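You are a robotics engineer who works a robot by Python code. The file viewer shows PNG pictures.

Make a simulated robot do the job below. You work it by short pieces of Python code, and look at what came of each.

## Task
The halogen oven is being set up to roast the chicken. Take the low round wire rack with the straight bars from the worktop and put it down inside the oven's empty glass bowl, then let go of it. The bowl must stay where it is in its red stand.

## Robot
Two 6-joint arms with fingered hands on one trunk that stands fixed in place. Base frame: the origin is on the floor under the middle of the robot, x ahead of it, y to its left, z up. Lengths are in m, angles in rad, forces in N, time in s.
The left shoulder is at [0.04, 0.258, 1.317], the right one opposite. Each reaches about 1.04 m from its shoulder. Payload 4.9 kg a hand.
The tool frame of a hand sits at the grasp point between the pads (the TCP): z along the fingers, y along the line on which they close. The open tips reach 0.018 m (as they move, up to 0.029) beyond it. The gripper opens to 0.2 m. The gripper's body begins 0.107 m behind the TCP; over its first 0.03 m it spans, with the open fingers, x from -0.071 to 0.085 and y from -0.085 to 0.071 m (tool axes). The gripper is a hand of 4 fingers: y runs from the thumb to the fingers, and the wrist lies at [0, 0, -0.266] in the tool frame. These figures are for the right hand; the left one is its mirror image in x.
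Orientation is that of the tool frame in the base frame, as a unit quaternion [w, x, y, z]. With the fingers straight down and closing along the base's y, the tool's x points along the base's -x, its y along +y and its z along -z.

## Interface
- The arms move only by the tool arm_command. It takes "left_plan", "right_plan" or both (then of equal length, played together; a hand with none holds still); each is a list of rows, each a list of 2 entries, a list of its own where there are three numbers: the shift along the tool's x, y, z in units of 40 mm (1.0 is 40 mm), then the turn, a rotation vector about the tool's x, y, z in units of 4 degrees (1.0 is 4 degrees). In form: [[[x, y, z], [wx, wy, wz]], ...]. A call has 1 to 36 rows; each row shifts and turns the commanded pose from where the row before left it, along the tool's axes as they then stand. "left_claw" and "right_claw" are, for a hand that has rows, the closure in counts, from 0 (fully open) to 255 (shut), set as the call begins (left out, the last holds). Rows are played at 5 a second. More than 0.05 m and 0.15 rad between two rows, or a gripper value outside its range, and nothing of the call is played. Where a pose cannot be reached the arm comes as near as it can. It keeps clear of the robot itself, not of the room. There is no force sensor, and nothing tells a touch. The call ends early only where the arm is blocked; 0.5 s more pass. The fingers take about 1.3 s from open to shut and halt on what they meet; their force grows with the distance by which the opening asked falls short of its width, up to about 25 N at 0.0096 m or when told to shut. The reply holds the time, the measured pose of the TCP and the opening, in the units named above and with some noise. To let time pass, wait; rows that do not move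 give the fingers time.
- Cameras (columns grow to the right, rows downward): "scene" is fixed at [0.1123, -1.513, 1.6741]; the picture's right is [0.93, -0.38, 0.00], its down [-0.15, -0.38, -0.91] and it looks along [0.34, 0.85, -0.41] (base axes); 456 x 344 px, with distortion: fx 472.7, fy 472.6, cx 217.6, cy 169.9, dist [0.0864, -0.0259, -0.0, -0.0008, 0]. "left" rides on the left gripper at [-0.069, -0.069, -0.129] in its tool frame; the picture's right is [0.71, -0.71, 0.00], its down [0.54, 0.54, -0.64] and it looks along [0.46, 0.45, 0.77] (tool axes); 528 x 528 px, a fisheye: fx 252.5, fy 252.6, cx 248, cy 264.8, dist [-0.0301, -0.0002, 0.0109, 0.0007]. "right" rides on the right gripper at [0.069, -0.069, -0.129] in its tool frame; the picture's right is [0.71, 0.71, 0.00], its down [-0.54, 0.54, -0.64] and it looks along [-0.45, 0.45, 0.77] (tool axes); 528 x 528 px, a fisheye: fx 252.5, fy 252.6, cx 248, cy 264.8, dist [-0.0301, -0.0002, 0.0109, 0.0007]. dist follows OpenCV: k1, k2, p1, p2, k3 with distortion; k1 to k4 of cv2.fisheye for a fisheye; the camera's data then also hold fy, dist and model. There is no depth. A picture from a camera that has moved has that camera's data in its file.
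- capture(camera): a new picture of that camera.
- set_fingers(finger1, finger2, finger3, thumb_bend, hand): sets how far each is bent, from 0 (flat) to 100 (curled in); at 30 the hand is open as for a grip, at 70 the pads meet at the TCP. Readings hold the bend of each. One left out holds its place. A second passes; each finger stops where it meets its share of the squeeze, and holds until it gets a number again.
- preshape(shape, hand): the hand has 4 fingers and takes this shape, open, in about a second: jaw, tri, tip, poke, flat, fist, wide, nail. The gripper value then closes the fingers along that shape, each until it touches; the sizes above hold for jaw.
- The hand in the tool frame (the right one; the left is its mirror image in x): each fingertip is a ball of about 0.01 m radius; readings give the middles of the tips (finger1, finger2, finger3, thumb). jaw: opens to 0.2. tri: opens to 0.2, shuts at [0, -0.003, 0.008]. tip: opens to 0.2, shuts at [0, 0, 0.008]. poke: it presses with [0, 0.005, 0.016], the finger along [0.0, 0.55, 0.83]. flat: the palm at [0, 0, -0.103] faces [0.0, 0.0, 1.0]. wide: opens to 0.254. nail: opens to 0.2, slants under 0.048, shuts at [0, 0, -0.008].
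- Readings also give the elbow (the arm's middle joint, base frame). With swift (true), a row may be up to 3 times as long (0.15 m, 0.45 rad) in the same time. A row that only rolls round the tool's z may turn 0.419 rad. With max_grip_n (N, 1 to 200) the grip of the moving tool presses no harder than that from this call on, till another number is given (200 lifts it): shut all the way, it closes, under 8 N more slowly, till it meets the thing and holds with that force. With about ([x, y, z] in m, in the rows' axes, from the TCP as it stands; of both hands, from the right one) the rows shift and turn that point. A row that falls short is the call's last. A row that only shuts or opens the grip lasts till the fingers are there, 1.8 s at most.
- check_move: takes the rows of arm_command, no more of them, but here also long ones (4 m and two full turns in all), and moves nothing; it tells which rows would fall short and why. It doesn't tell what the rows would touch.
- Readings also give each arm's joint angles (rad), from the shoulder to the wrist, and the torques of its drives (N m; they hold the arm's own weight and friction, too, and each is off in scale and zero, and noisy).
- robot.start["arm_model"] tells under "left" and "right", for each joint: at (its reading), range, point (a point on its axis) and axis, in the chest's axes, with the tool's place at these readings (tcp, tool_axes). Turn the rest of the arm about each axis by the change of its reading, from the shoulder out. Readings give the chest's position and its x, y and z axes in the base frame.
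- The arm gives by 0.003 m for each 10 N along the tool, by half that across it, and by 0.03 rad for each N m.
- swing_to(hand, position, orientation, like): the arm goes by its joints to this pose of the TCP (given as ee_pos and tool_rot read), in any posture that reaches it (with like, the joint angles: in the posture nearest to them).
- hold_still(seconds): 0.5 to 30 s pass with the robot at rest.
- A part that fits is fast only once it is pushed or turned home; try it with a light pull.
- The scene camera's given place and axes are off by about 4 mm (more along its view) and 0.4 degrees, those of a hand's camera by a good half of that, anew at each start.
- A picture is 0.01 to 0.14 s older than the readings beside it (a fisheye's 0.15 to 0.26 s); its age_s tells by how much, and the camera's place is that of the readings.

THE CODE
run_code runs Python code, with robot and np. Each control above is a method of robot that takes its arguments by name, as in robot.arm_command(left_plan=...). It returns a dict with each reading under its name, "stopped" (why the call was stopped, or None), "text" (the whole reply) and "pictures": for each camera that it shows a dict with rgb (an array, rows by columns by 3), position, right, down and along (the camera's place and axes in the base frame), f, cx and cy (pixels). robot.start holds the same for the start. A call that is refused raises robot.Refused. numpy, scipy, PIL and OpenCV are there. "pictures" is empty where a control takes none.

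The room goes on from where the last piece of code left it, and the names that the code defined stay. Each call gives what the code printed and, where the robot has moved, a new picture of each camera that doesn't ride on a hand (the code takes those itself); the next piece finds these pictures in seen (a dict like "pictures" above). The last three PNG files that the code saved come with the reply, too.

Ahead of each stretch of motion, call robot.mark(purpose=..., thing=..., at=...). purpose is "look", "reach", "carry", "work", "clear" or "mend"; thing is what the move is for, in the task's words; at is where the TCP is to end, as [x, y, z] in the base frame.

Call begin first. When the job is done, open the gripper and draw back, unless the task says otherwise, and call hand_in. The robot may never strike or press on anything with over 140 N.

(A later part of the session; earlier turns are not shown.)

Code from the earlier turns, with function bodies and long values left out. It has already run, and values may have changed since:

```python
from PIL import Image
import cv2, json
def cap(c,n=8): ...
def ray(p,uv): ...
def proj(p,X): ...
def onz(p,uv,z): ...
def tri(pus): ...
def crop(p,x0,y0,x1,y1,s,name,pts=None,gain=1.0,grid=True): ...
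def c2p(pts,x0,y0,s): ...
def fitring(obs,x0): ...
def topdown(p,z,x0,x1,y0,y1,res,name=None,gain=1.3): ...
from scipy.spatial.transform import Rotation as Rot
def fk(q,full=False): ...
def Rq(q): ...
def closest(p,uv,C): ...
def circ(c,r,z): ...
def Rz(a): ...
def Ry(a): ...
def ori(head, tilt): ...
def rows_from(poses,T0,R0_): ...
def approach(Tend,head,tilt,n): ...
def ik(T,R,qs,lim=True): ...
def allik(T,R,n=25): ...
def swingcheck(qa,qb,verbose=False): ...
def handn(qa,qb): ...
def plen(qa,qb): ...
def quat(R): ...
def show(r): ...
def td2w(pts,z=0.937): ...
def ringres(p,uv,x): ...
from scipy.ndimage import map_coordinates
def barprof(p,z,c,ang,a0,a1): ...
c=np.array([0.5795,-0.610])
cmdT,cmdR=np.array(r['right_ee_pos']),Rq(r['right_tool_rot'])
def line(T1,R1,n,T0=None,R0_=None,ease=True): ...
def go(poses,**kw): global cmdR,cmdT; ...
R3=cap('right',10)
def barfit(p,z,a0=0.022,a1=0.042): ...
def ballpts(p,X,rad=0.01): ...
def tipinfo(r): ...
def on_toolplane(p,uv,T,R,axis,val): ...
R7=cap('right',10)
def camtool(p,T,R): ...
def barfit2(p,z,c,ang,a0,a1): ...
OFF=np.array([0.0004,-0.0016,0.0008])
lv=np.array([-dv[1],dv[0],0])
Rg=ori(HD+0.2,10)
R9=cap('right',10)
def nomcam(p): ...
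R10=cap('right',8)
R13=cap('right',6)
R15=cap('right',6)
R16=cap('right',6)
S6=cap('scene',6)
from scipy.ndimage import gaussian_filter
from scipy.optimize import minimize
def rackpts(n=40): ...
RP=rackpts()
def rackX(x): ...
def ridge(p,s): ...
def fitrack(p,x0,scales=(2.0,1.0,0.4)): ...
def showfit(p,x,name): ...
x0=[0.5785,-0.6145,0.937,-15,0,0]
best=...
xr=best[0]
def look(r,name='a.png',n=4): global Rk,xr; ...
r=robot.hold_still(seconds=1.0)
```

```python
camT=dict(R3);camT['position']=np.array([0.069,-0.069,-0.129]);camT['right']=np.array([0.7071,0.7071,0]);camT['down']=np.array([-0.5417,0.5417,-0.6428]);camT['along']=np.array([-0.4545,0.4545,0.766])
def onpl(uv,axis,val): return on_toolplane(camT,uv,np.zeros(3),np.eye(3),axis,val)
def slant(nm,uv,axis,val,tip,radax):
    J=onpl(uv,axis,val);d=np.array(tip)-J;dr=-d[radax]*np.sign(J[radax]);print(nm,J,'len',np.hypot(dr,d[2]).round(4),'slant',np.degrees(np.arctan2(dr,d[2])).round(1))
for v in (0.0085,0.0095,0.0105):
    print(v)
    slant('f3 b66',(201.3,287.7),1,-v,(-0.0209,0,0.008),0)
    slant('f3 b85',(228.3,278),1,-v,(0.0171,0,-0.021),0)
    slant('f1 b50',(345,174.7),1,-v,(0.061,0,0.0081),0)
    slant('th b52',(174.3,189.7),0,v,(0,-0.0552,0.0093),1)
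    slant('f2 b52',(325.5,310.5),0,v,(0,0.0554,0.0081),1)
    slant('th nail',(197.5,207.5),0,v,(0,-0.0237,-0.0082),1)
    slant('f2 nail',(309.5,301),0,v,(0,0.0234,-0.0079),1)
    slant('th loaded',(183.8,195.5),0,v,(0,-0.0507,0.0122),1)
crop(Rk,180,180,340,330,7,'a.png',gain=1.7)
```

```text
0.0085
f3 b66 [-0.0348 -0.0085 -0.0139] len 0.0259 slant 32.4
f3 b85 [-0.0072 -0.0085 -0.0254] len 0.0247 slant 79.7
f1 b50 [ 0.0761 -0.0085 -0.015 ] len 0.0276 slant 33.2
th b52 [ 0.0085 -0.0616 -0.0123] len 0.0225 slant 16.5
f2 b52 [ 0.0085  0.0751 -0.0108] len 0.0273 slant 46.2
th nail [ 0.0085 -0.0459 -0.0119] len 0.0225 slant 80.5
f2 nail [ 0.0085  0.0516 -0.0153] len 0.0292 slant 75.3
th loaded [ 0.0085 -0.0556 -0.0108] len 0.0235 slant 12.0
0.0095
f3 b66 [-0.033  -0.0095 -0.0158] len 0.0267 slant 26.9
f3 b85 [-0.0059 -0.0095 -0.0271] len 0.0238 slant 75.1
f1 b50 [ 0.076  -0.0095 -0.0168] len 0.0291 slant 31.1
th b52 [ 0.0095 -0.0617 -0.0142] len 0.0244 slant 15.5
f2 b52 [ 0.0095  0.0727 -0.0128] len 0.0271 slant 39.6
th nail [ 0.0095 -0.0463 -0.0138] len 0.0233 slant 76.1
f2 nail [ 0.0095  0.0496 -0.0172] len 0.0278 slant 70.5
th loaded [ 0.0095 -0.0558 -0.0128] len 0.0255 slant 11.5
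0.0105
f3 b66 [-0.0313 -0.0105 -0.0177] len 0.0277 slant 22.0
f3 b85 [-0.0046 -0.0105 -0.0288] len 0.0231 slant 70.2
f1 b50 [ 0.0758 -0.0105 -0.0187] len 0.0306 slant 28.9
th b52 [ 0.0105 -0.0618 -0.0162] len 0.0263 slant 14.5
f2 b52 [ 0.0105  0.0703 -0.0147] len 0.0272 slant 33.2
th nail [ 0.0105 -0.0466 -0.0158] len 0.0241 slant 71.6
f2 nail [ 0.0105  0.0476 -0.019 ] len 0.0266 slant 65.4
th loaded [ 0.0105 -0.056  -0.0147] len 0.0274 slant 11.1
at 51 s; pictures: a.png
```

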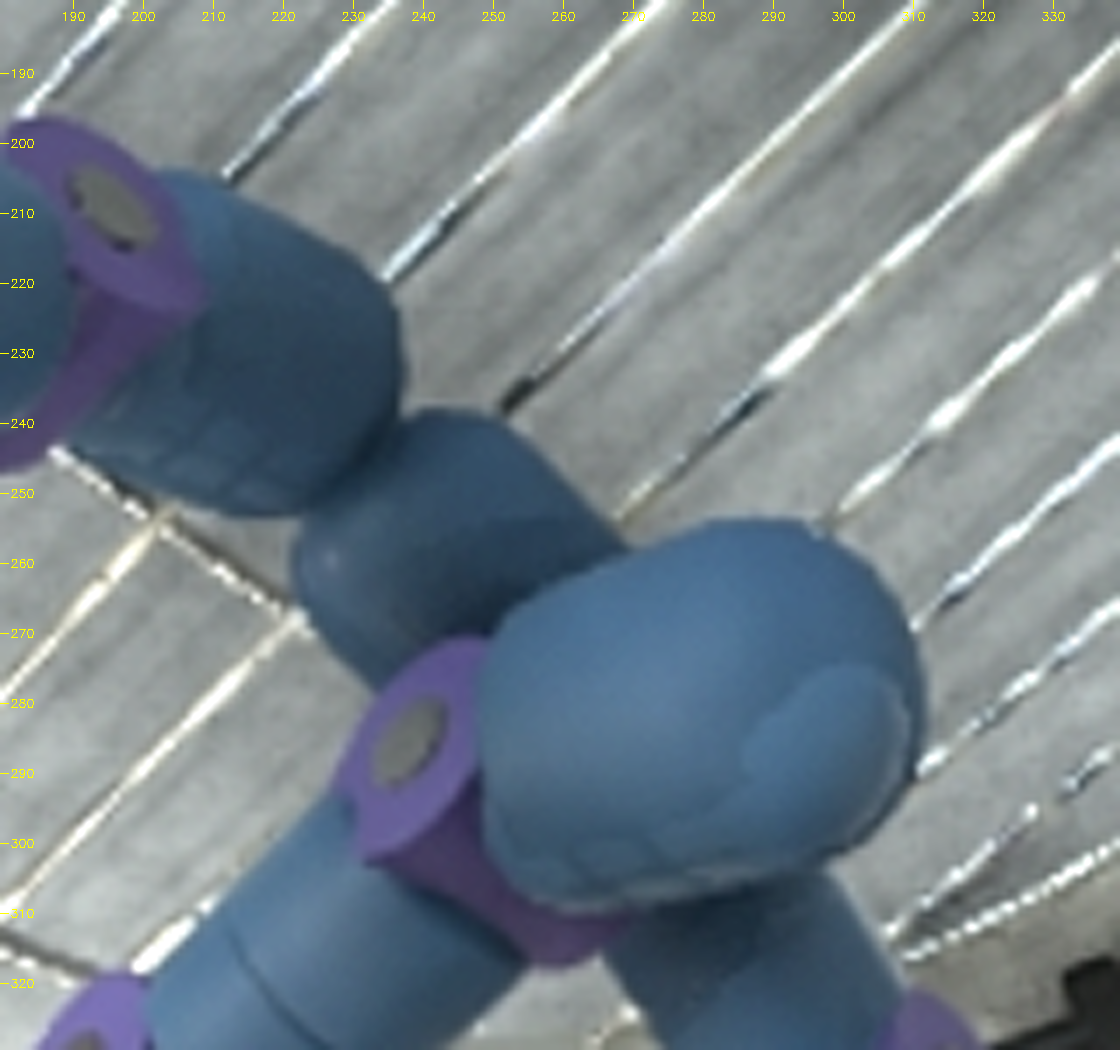

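```python
c=np.array([0.5780,-0.6178]);HD=-14.2
dv=np.array([np.cos(np.radians(HD)),np.sin(np.radians(HD)),0]);lv=np.array([-dv[1],dv[0],0])
Rg=ori(HD+0.1,7)
Pp=np.array([c[0],c[1],0.937+0.0107])-0.011*dv
Tg=Pp-0.008*Rg[:,2]-OFF;print(Tg)
robot.mark(purpose='mend',thing='low round wire rack',at=[float(v) for v in Tg])
r=go(line(Tg+[0,0,0.022],Rg,5),max_grip_n=200)
r=robot.set_fingers(finger1=57,finger2=62.5,thumb_bend=62.5,hand='right');show(r)
r=robot.set_fingers(finger3=68,hand='right');show(r)
r=robot.hold_still(seconds=1.0);show(r);tips=tipinfo(r)
del rel
look(r,n=8)
crop(Rk,150,150,350,330,6,'b.png',gain=1.5)
```

```text
[ 0.56599052 -0.61326411  0.95484037]
t 52.3 stopped None pos [0.5677, -0.6154, 0.9763] rot [0.007, 0.991, -0.123, 0.059] gap 0.1334 fingers bend [0.0, 81.0, 95.0, 57.0]
 tips [[0.1466, -0.0006, -0.0131], [0.0004, -0.0114, -0.0133], [0.0251, -0.0006, -0.0463], [-0.0004, -0.0265, -0.0072]]
 q [0.401, 0.922, 0.0, 1.491, 1.695, -2.269, 2.564] tau [20.78, 18.23, 0.0, 7.68, -0.1, 0.05, -0.01]
 err [ 0.0017 -0.0021 -0.0005] [ 0.08  0.18 -0.05]
t 53.5 stopped None pos [0.5676, -0.6153, 0.9765] rot [0.008, 0.991, -0.123, 0.059] gap 0.0994 fingers bend [28.0, 68.0, 95.0, 62.0]
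 tips [[0.1124, -0.0001, 0.0091], [-0.0001, 0.0192, 0.0044], [0.0251, -0.0006, -0.0463], [-0.0001, -0.025, 0.004]]
 q [0.4, 0.922, 0.0, 1.491, 1.693, -2.269, 2.566] tau [20.43, 19.34, -0.27, 7.58, -0.02, 0.13, -0.05]
t 54.8 stopped None pos [0.5676, -0.6154, 0.9765] rot [0.008, 0.991, -0.123, 0.059] gap 0.0577 fingers bend [46.0, 62.0, 79.0, 62.0]
 tips [[0.0649, 0.0002, 0.0167], [0.0003, 0.0288, 0.0086], [0.0021, 0.0, -0.0118], [0.0008, -0.0302, 0.0077]]
 q [0.4, 0.922, 0.0, 1.491, 1.693, -2.267, 2.566] tau [20.57, 18.8, -0.26, 7.6, -0.05, 0.1, -0.04]
t 55.8 stopped None pos [0.5676, -0.6153, 0.9765] rot [0.008, 0.991, -0.123, 0.059] gap 0.0451 fingers bend [52.0, 62.0, 73.0, 62.0]
 tips [[0.0521, 0.0006, 0.0123], [0.0003, 0.0288, 0.0086], [-0.0065, 0.0007, 0.0014], [0.0008, -0.0302, 0.0077]]
 q [0.4, 0.922, 0.0, 1.491, 1.693, -2.267, 2.566] tau [20.59, 18.31, -0.14, 7.47, -0.01, 0.09, -0.05]
   f1 0.0425 -0.0007 0.9705
   f2 -0.0094 -0.0289 0.968
   f3 -0.017 -0.0008 0.9743
   th -0.009 0.0301 0.9689
 rack [  0.5775  -0.6171   0.9387 -14.5021   0.8819   0.4369] score 8.39
 tips in rack frame f2 [-0.009  -0.0293  0.0294] th [-0.0089  0.0297  0.0298] f1 [ 0.0427 -0.0007  0.0324]
at 56 s; pictures: scene, a.png, b.png
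```

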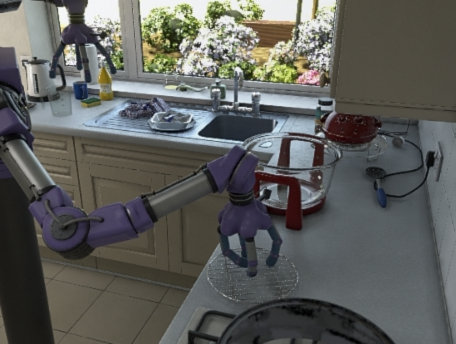

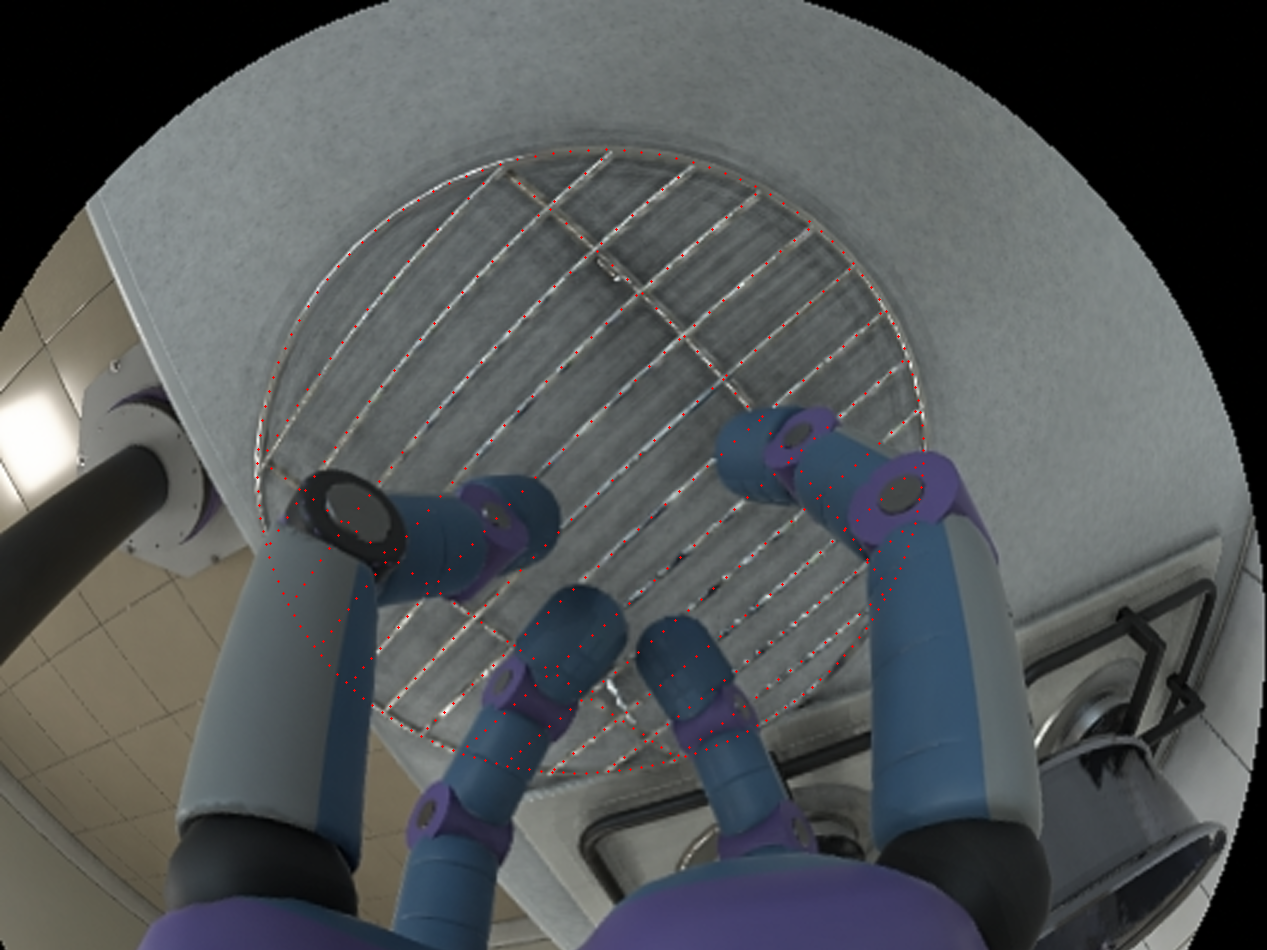

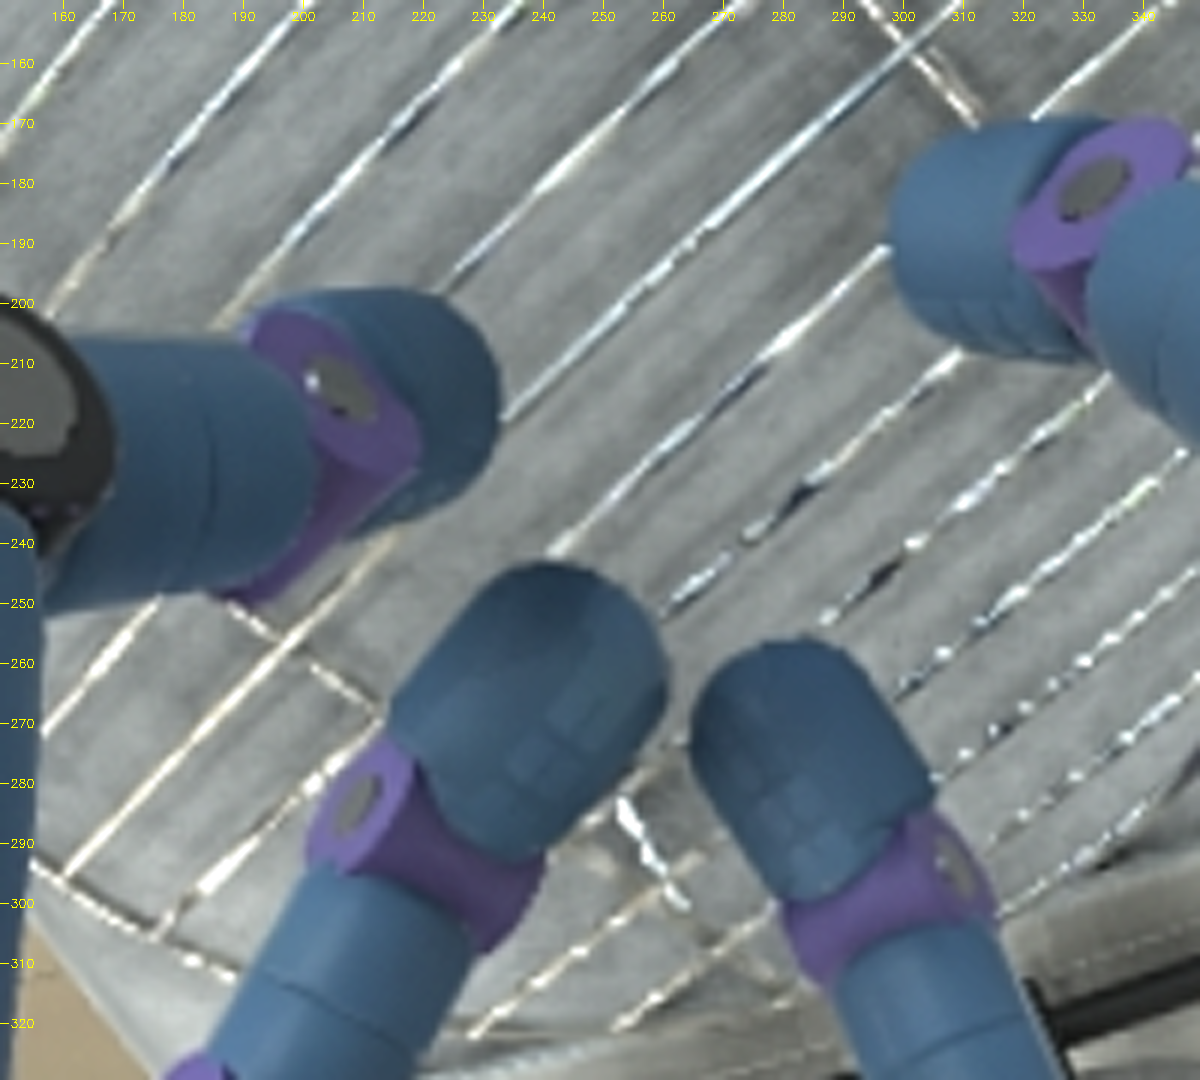

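```python
slant('th',(206,214),0,0.0095,(0,-0.0302,0.0077),1)
slant('f2',(308.5,293.5),0,0.0095,(0,0.0288,0.0086),1)
r=go(line(cmdT+np.array([0,0,-0.017])-0.0015*dv,Rg,8),max_grip_n=5);tips=tipinfo(r)
look(r,n=6)
```

```text
th [ 0.0095 -0.0405 -0.0136] len 0.0237 slant 25.8
f2 [ 0.0095  0.0507 -0.0094] len 0.0283 slant 50.6
t 57.9 stopped None pos [0.5659, -0.6154, 0.9584] rot [0.008, 0.99, -0.125, 0.059] gap 0.039 fingers bend [56.0, 62.0, 69.0, 62.0]
 tips [[0.0447, 0.0001, 0.0086], [0.0003, 0.0288, 0.0086], [-0.0132, 0.0001, 0.0064], [0.0008, -0.0302, 0.0077]]
 q [0.377, 0.913, 0.0, 1.484, 1.655, -2.22, 2.531] tau [20.1, 18.76, -0.26, 7.61, 0.07, 0.05, 0.0]
 err [ 0.0014 -0.0025 -0.0014] [-0.02  0.18 -0.3 ]
   f1 0.0331 -0.0009 0.9552
   f2 -0.0111 -0.0295 0.9499
   f3 -0.0247 -0.0007 0.9505
   th -0.0105 0.0295 0.9508
 rack [  0.5784  -0.618    0.9384 -14.4669   0.9206   0.3269] score 7.7
 tips in rack frame f2 [-0.0116 -0.0293  0.0115] th [-0.0113  0.0297  0.012 ] f1 [ 0.0324 -0.0005  0.0173]
at 58 s; pictures: scene, a.png
```

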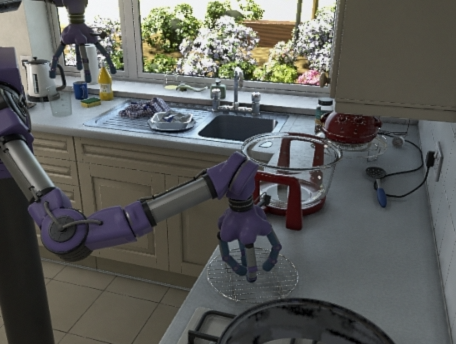

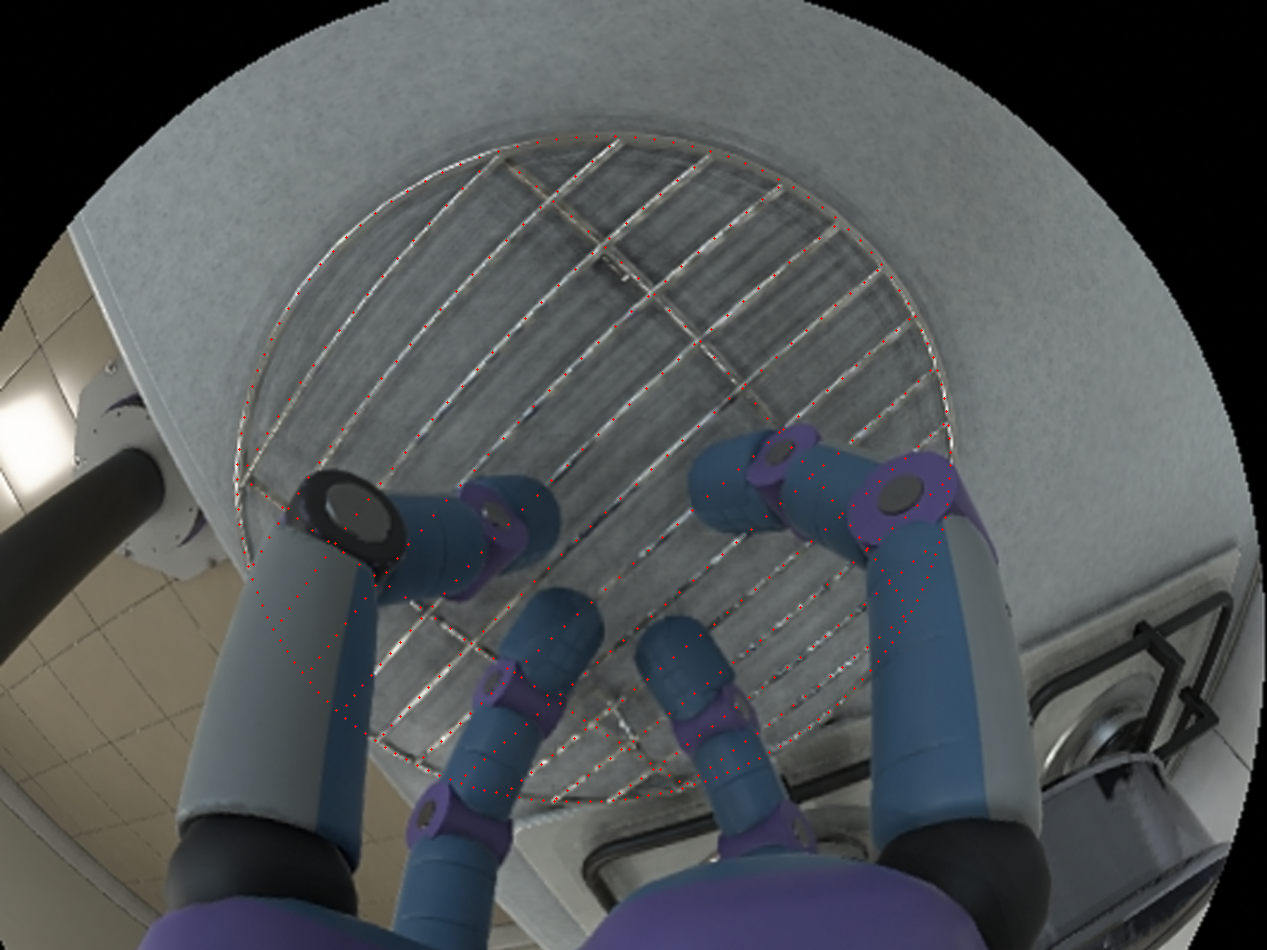

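```python
r=go(line(cmdT+np.array([0,0,-0.0015]),Rg,2),max_grip_n=5);tips=tipinfo(r)
r=robot.set_fingers(finger2=67,thumb_bend=67,hand='right');show(r)
r=robot.hold_still(seconds=1.0);show(r)
look(r,n=6)
```

```text
t 58.6 stopped None pos [0.5661, -0.6145, 0.9603] rot [0.007, 0.991, -0.124, 0.059] gap 0.039 fingers bend [56.0, 62.0, 69.0, 62.0]
 tips [[0.0447, 0.0001, 0.0086], [0.0003, 0.0288, 0.0086], [-0.0132, 0.0001, 0.0064], [0.0008, -0.0302, 0.0077]]
 q [0.374, 0.915, 0.0, 1.487, 1.656, -2.218, 2.532] tau [18.51, 18.53, -0.06, 7.45, 0.17, 0.14, -0.03]
 err [ 0.0016 -0.0016  0.002 ] [ 0.09  0.17 -0.16]
   f1 0.0331 0.0001 0.9571
   f2 -0.0111 -0.0285 0.9518
   f3 -0.0247 0.0002 0.9524
   th -0.0106 0.0305 0.9528
t 59.6 stopped None pos [0.5655, -0.6128, 0.9604] rot [0.007, 0.991, -0.123, 0.06] gap 0.0376 fingers bend [56.0, 63.0, 68.0, 64.0]
 tips [[0.0447, 0.0001, 0.0086], [0.0004, 0.0289, 0.0088], [-0.0148, -0.0005, 0.0078], [-0.0001, -0.0284, 0.009]]
 q [0.374, 0.916, 0.0, 1.487, 1.662, -2.218, 2.532] tau [18.34, 18.82, -0.11, 6.13, -0.62, -0.36, -0.05]
t 60.6 stopped None pos [0.5661, -0.6149, 0.9583] rot [0.008, 0.991, -0.123, 0.06] gap 0.0359 fingers bend [56.0, 63.0, 68.0, 66.0]
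 tips [[0.0447, 0.0001, 0.0086], [-0.0003, 0.0263, 0.0076], [-0.0148, -0.0005, 0.0078], [0.0, -0.0234, 0.0102]]
 q [0.372, 0.916, 0.0, 1.487, 1.658, -2.217, 2.531] tau [19.87, 19.39, -0.03, 7.33, -0.29, -0.06, -0.05]
 rack [  0.5767  -0.6226   0.9381 -13.6999   0.6464   0.4941] score 7.25
 tips in rack frame f2 [-0.0119 -0.0212  0.0127] th [-0.0109  0.0284  0.0096] f1 [0.033  0.0047 0.0174]
at 61 s; pictures: scene, a.png
```

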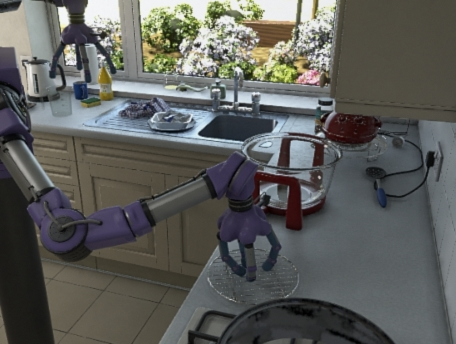

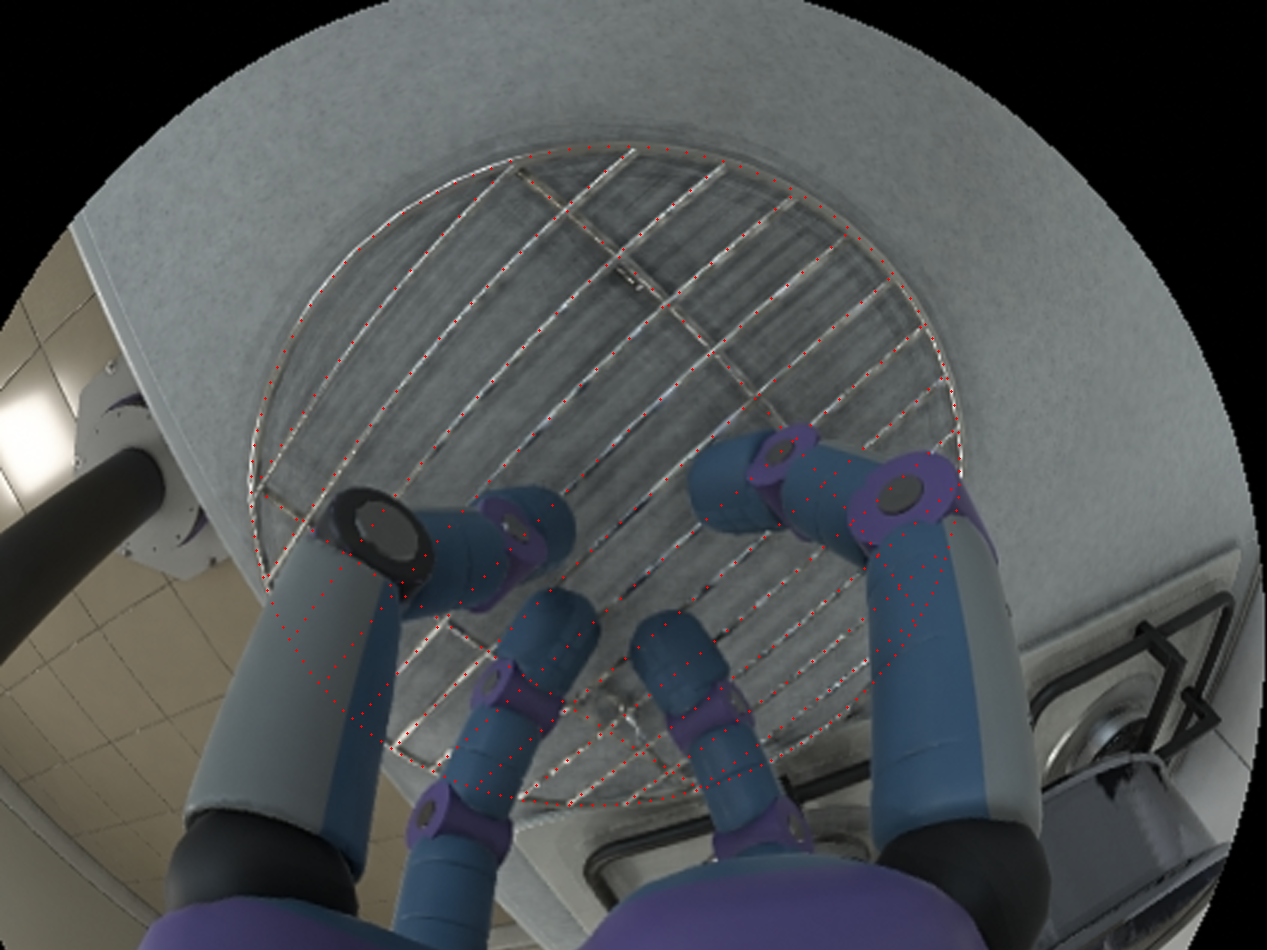

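```python
r=robot.hold_still(seconds=1.0);show(r)
look(r,n=8)
crop(Rk,170,170,330,320,7,'b.png',gain=1.6)
```

```text
t 61.6 stopped None pos [0.566, -0.615, 0.9586] rot [0.008, 0.991, -0.123, 0.06] gap 0.0357 fingers bend [56.0, 63.0, 68.0, 66.0]
 tips [[0.0447, 0.0001, 0.0086], [-0.0003, 0.0263, 0.0076], [-0.0139, 0.0005, 0.0074], [0.0, -0.0234, 0.0102]]
 q [0.372, 0.916, 0.0, 1.487, 1.658, -2.215, 2.529] tau [19.32, 18.57, 0.0, 7.05, -0.09, 0.01, -0.04]
 rack [  0.5764  -0.6237   0.9378 -13.9722   0.7099   0.4197] score 7.42
 tips in rack frame f2 [-0.0118 -0.0203  0.0132] th [-0.011   0.0294  0.0103] f1 [0.033  0.0058 0.018 ]
at 62 s; pictures: scene, a.png, b.png
```

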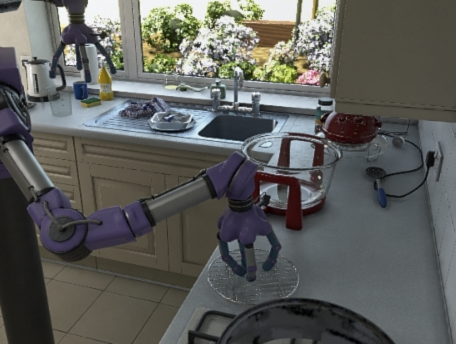

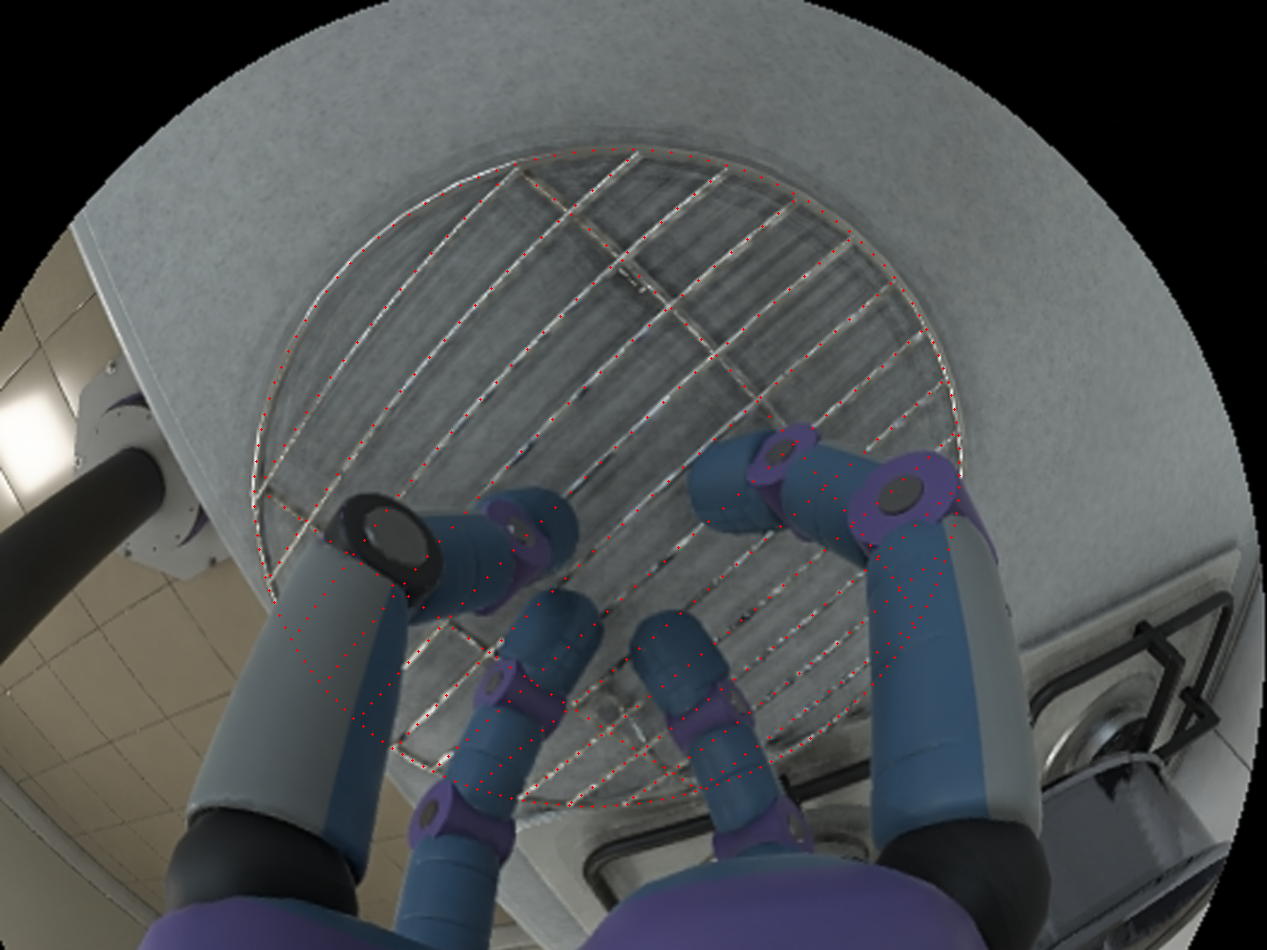

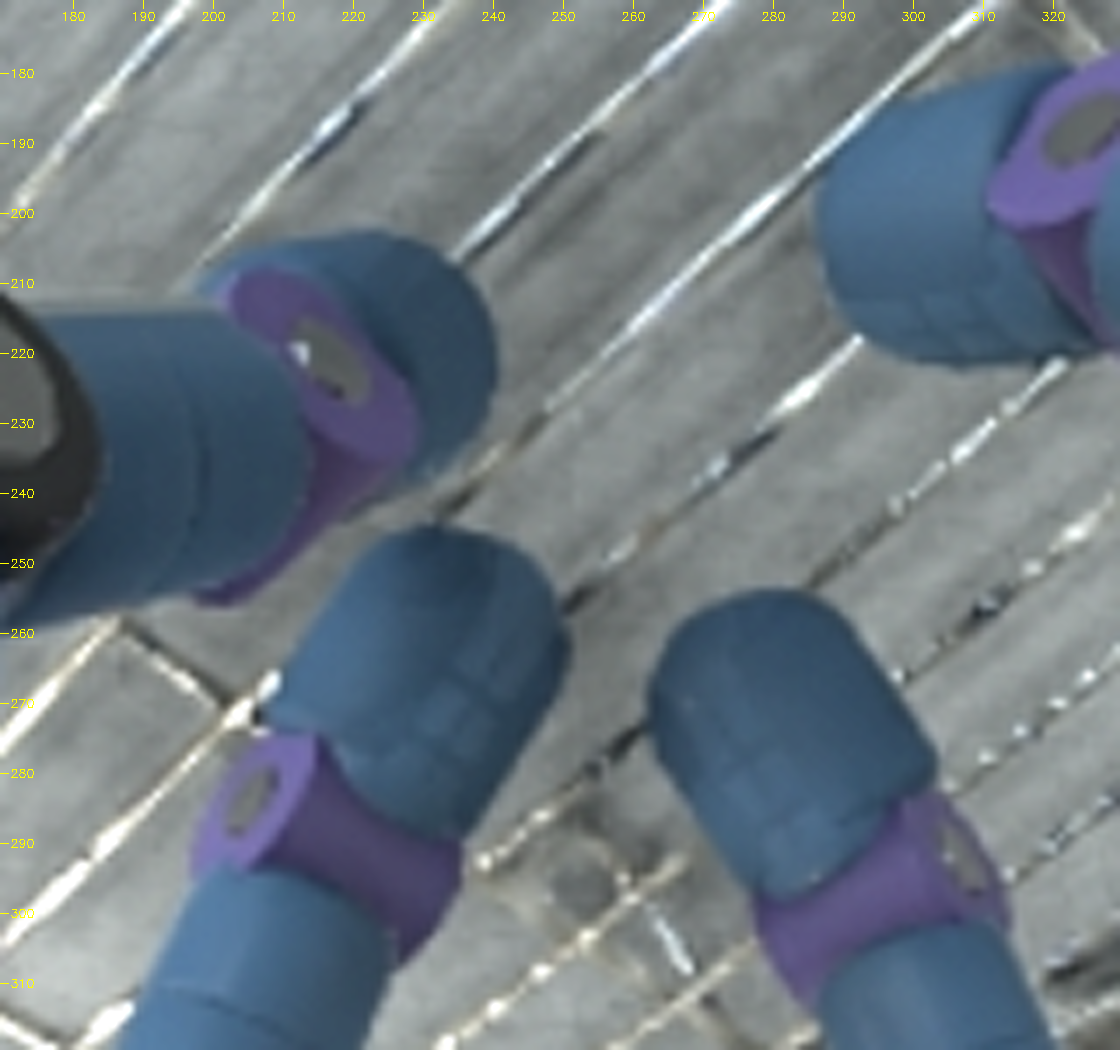

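```python
r=go(line(cmdT+np.array([0,0,0.0003]),Rg,1),max_grip_n=7)
r=robot.set_fingers(finger2=67,hand='right');show(r);look(r,n=3)
r=robot.hold_still(seconds=1.5);show(r)
look(r,n=6)
crop(Rk,170,170,330,320,7,'b.png',gain=1.6)
```

```text
t 62.3 stopped None pos [0.566, -0.6146, 0.9609] rot [0.007, 0.991, -0.123, 0.06] gap 0.0354 fingers bend [56.0, 63.0, 68.0, 67.0]
 tips [[0.0447, 0.0001, 0.0086], [-0.0003, 0.0263, 0.0076], [-0.0158, 0.0013, 0.008], [0.0001, -0.0231, 0.011]]
 q [0.372, 0.918, 0.0, 1.487, 1.66, -2.215, 2.529] tau [18.79, 18.43, -0.01, 7.04, -0.22, -0.15, -0.01]
 err [ 0.0015 -0.0017  0.0023] [ 0.07  0.06 -0.05]
t 63.2 stopped None pos [0.5659, -0.6147, 0.961] rot [0.006, 0.991, -0.123, 0.06] gap 0.0354 fingers bend [56.0, 65.0, 68.0, 67.0]
 tips [[0.0447, 0.0001, 0.0086], [-0.0006, 0.023, 0.0087], [-0.0149, 0.0001, 0.0088], [0.0001, -0.0231, 0.011]]
 q [0.372, 0.92, 0.0, 1.487, 1.663, -2.211, 2.527] tau [17.24, 19.11, -0.04, 6.05, -0.6, -0.3, -0.07]
 rack [  0.5768  -0.6232   0.9392 -14.0088   0.5571   0.6426] score 7.51
 tips in rack frame f2 [-0.0124 -0.0173  0.0131] th [-0.0113  0.0288  0.0105] f1 [0.0326 0.0056 0.0189]
t 64.7 stopped None pos [0.5659, -0.6147, 0.961] rot [0.006, 0.991, -0.123, 0.061] gap 0.0354 fingers bend [56.0, 65.0, 68.0, 67.0]
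 tips [[0.0447, 0.0001, 0.0086], [-0.0003, 0.0217, 0.0081], [-0.0149, 0.0001, 0.0088], [0.0001, -0.0231, 0.011]]
 q [0.372, 0.92, 0.0, 1.487, 1.663, -2.211, 2.527] tau [17.4, 18.38, 0.06, 5.92, -0.69, -0.46, -0.03]
 rack [  0.5767  -0.6231   0.9392 -14.035    0.5999   0.5502] score 7.68
 tips in rack frame f2 [-0.012  -0.016   0.0137] th [-0.0111  0.0288  0.0106] f1 [0.0327 0.0056 0.019 ]
at 65 s; pictures: scene, a.png, b.png
```

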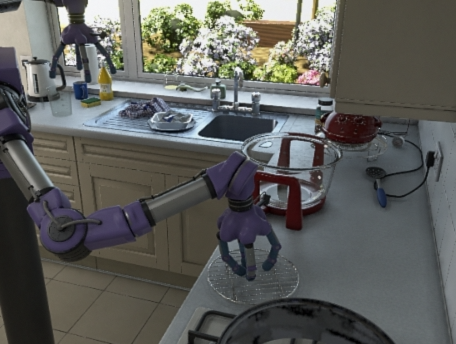

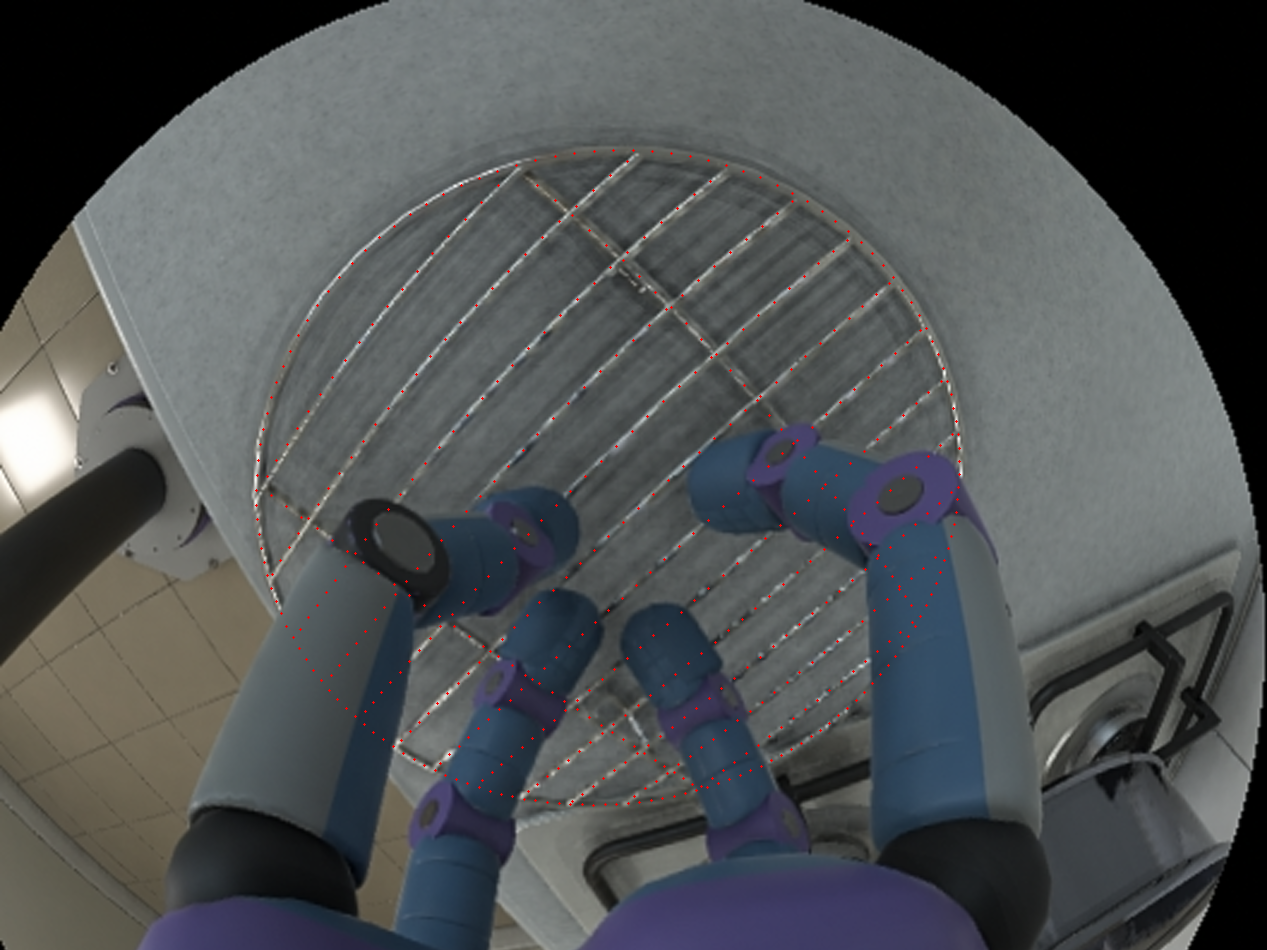

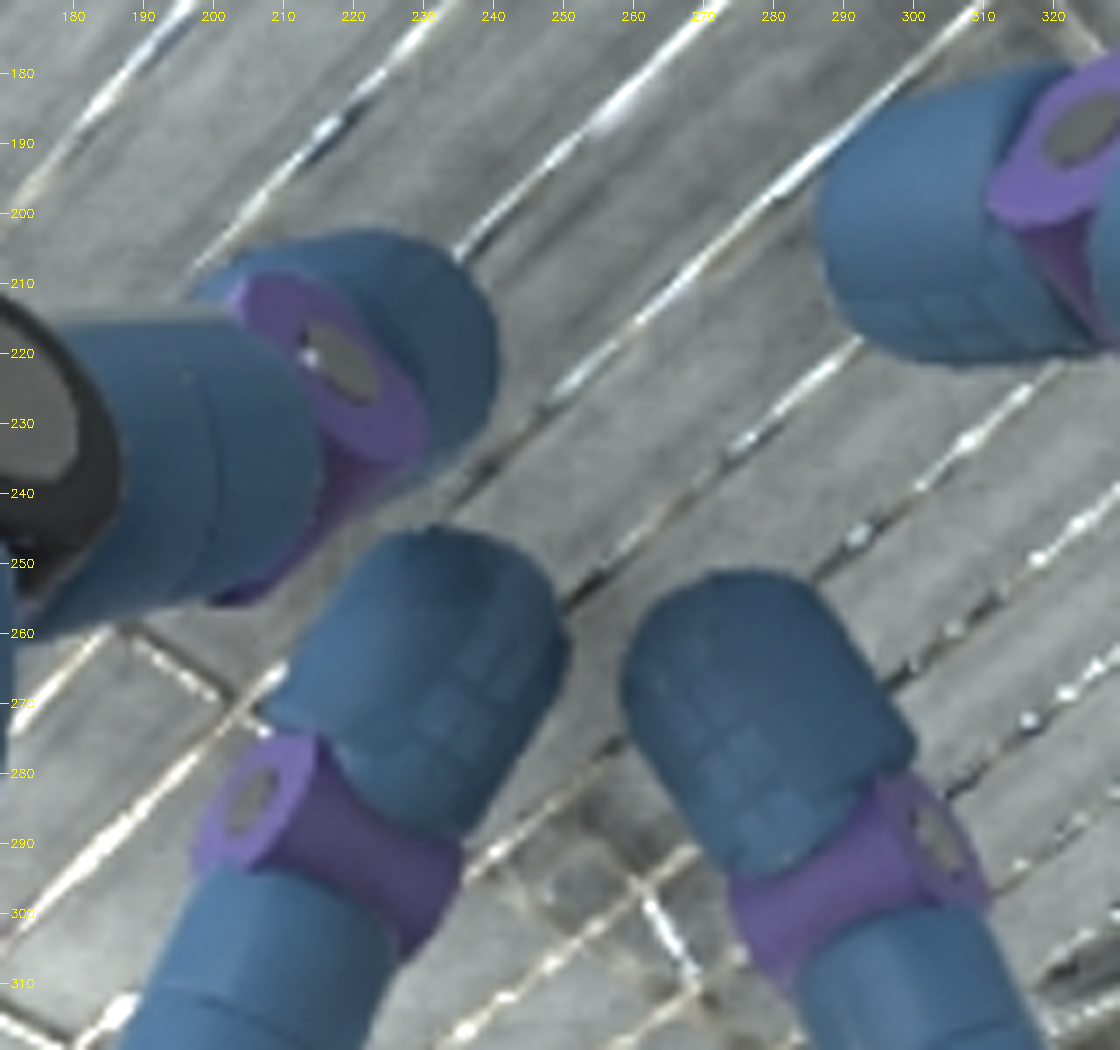

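```python
import time
r=go(line(cmdT+np.array([0,0,0.028]),Rg,4),max_grip_n=200)
look(r,n=4)
c=xr[:2].copy();HD=xr[3]+0.3
dv=np.array([np.cos(np.radians(HD)),np.sin(np.radians(HD)),0]);lv=np.array([-dv[1],dv[0],0])
Rg=ori(HD,10)
Pp=np.array([c[0],c[1],0.938+0.0095])+0.005*dv
Tg=Pp+0.0077*Rg[:,2]-OFF;print(Tg)
r=go(line(np.r_[Tg[:2],0.992],Rg,5),right_claw=189);tips=tipinfo(r)
r=robot.hold_still(seconds=0.5);show(r)
Rk=cap('right',4);crop(Rk,150,150,350,330,6,'b.png',gain=1.5)
```

```text
t 65.8 stopped None pos [0.5636, -0.6138, 0.986] rot [0.008, 0.99, -0.124, 0.06] gap 0.0343 fingers bend [56.0, 67.0, 68.0, 67.0]
 tips [[0.0447, 0.0001, 0.0086], [0.0003, 0.0177, 0.0081], [-0.0147, 0.0004, 0.0082], [0.0, -0.021, 0.0096]]
 q [0.403, 0.937, 0.0, 1.506, 1.724, -2.288, 2.59] tau [20.77, 18.1, -0.16, 7.07, -0.01, 0.04, -0.01]
 err [-0.0009 -0.0009 -0.0006] [-0.04  0.07 -0.18]
 rack [  0.5766  -0.6255   0.9432 -14.1572   0.5312   0.4789] score 8.38
 tips in rack frame f2 [-0.0145 -0.0093  0.0348] th [-0.0145  0.0294  0.0329] f1 [0.0296 0.0083 0.0399]
[ 0.58231252 -0.62536978  0.93911698]
t 67.3 stopped None pos [0.5847, -0.6275, 0.9922] rot [0.009, 0.989, -0.122, 0.085] gap 0.052 nail bend [0.0, 64.0, 0.0, 54.0]
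 tips [[0.1443, 0.001, -0.0113], [-0.0006, 0.0349, -0.0051], [-0.1442, -0.0001, -0.011], [0.0, -0.0361, -0.0046]]
 q [0.447, 0.92, 0.0, 1.456, 1.649, -2.225, 2.506] tau [20.57, 18.28, -0.38, 7.83, -0.1, 0.24, -0.06]
 err [ 0.0024 -0.0021  0.0002] [ 0.21  0.15 -0.19]
   f1 0.1487 -0.0016 1.0279
   f2 0.0068 -0.0349 0.997
   f3 -0.1356 0.0006 0.9785
   th 0.0077 0.0361 0.9968
t 67.8 stopped None pos [0.5847, -0.6274, 0.9921] rot [0.01, 0.989, -0.123, 0.085] gap 0.052 nail bend [0.0, 64.0, 0.0, 54.0]
 tips [[0.1443, 0.001, -0.0113], [-0.0006, 0.0349, -0.0051], [-0.1442, -0.0001, -0.011], [0.0, -0.0361, -0.0046]]
 q [0.447, 0.92, 0.0, 1.456, 1.649, -2.225, 2.506] tau [20.31, 18.97, 0.02, 8.03, 0.01, 0.18, -0.08]
at 68 s; pictures: scene, a.png, b.png
```

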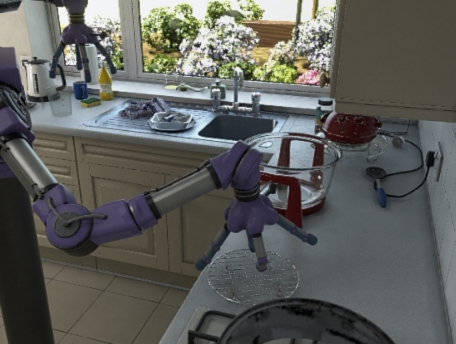

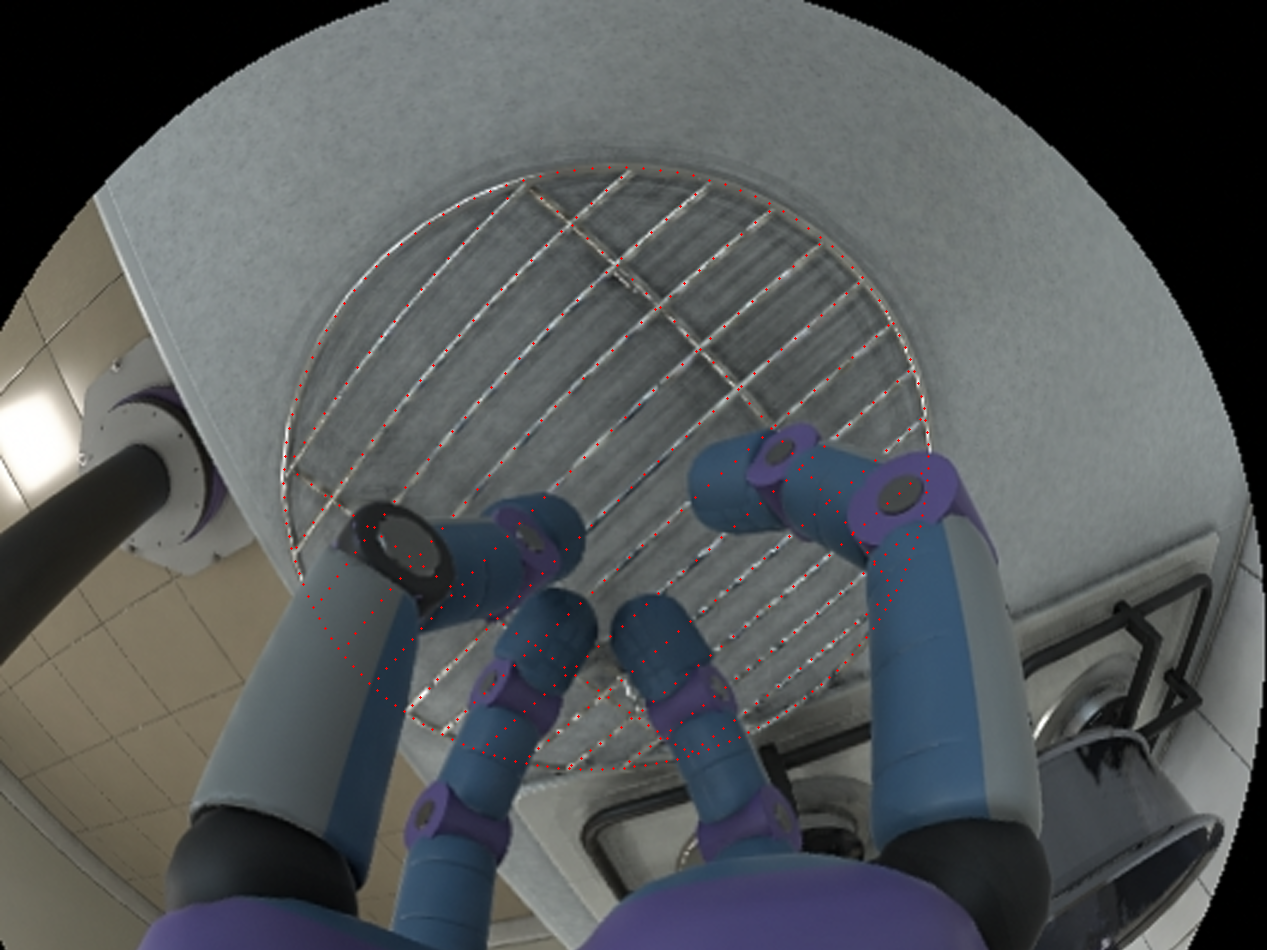

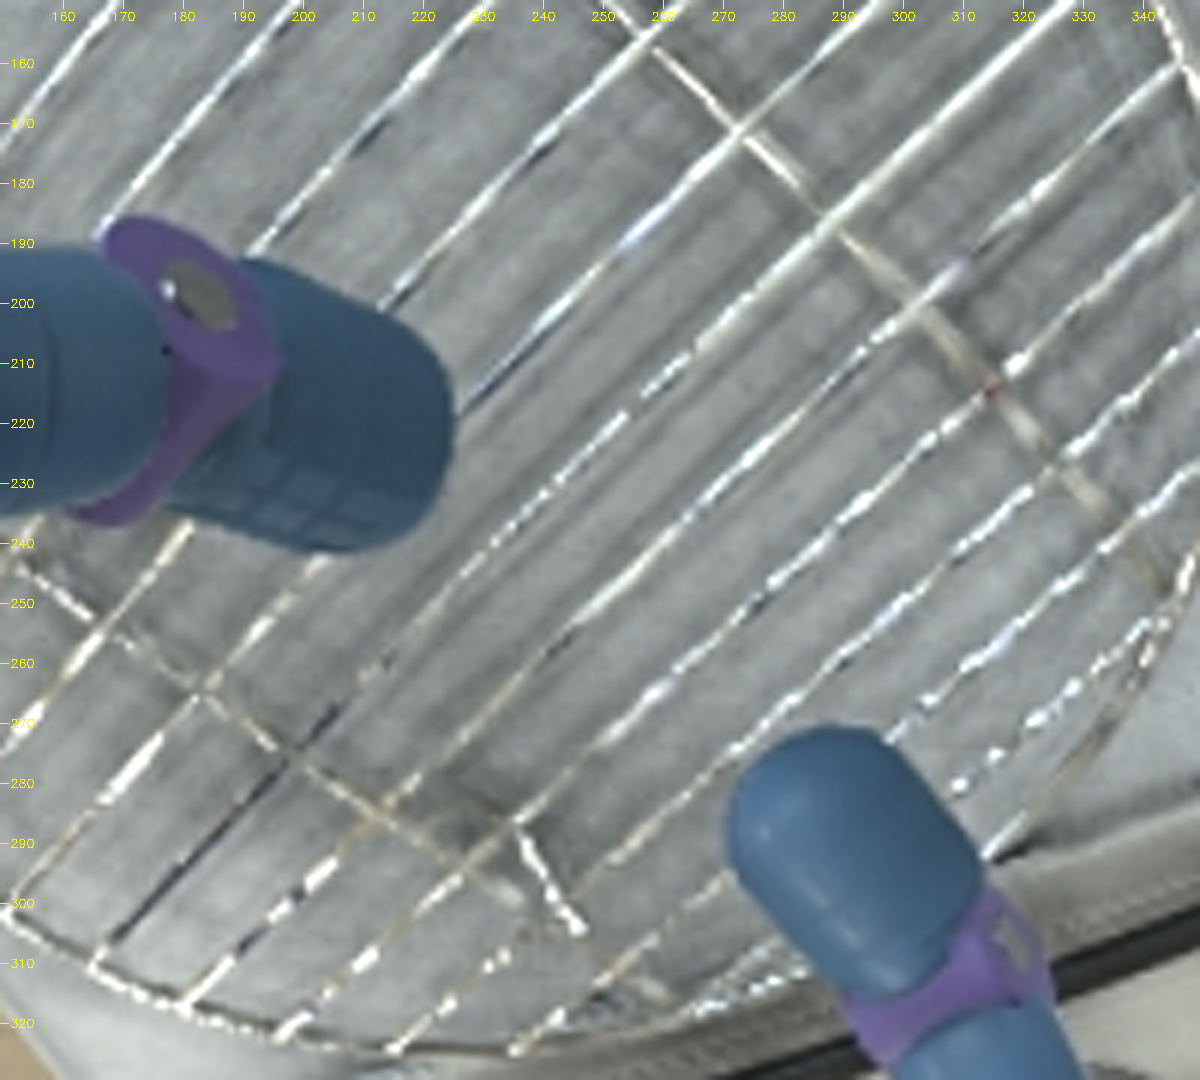

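```python
slant('th',(183,198.5),0,0.0095,(0,-0.0361,-0.0046),1)
slant('f2',(318,306),0,0.0095,(0,0.0349,-0.0051),1)
r=robot.set_fingers(finger1=42,finger3=92,hand='right');show(r)
for i in range(3):
    if r['right_bend'][2]>=88 and r['right_bend'][0]>=41: break
    r=robot.hold_still(seconds=2.0);show(r)
del rel
xr[2]=0.938
look(r,n=8)
```

```text
th [ 0.0095 -0.0554 -0.0159] len 0.0224 slant 59.7
f2 [ 0.0095  0.0613 -0.0149] len 0.0282 slant 69.6
t 69.0 stopped None pos [0.5846, -0.6274, 0.9921] rot [0.01, 0.989, -0.123, 0.085] gap 0.1132 fingers bend [21.0, 64.0, 29.0, 54.0]
 tips [[0.1228, -0.0001, 0.004], [-0.0006, 0.0349, -0.0051], [-0.1101, 0.0002, 0.0097], [0.0, -0.0361, -0.0046]]
 q [0.447, 0.92, 0.0, 1.456, 1.649, -2.225, 2.506] tau [21.03, 18.44, 0.09, 7.71, -0.02, 0.12, -0.04]
t 71.0 stopped None pos [0.5846, -0.6274, 0.9921] rot [0.01, 0.989, -0.123, 0.085] gap 0.0865 fingers bend [36.0, 64.0, 67.0, 52.0]
 tips [[0.0947, 0.0001, 0.0102], [-0.0006, 0.0349, -0.0051], [-0.0192, -0.0004, 0.0067], [0.0, -0.0361, -0.0046]]
 q [0.447, 0.92, 0.0, 1.456, 1.649, -2.225, 2.506] tau [21.15, 18.6, -0.14, 7.97, -0.03, 0.14, -0.07]
t 73.0 stopped None pos [0.5846, -0.6274, 0.9921] rot [0.01, 0.989, -0.123, 0.085] gap 0.0734 fingers bend [42.0, 64.0, 92.0, 52.0]
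 tips [[0.0798, 0.0, 0.0081], [-0.0006, 0.0349, -0.0051], [0.0248, 0.0005, -0.0382], [0.0, -0.0361, -0.0046]]
 q [0.447, 0.92, 0.0, 1.456, 1.649, -2.225, 2.506] tau [20.91, 18.57, 0.0, 7.85, -0.04, 0.17, -0.06]
 rack [  0.5778  -0.6252   0.9379 -14.2883   0.8929   0.1979] score 8.8
 tips in rack frame f2 [ 0.0048 -0.0352  0.0593] th [0.0053 0.0358 0.0587] f1 [ 0.0862 -0.0001  0.0612]
at 73 s; pictures: scene, a.png
```

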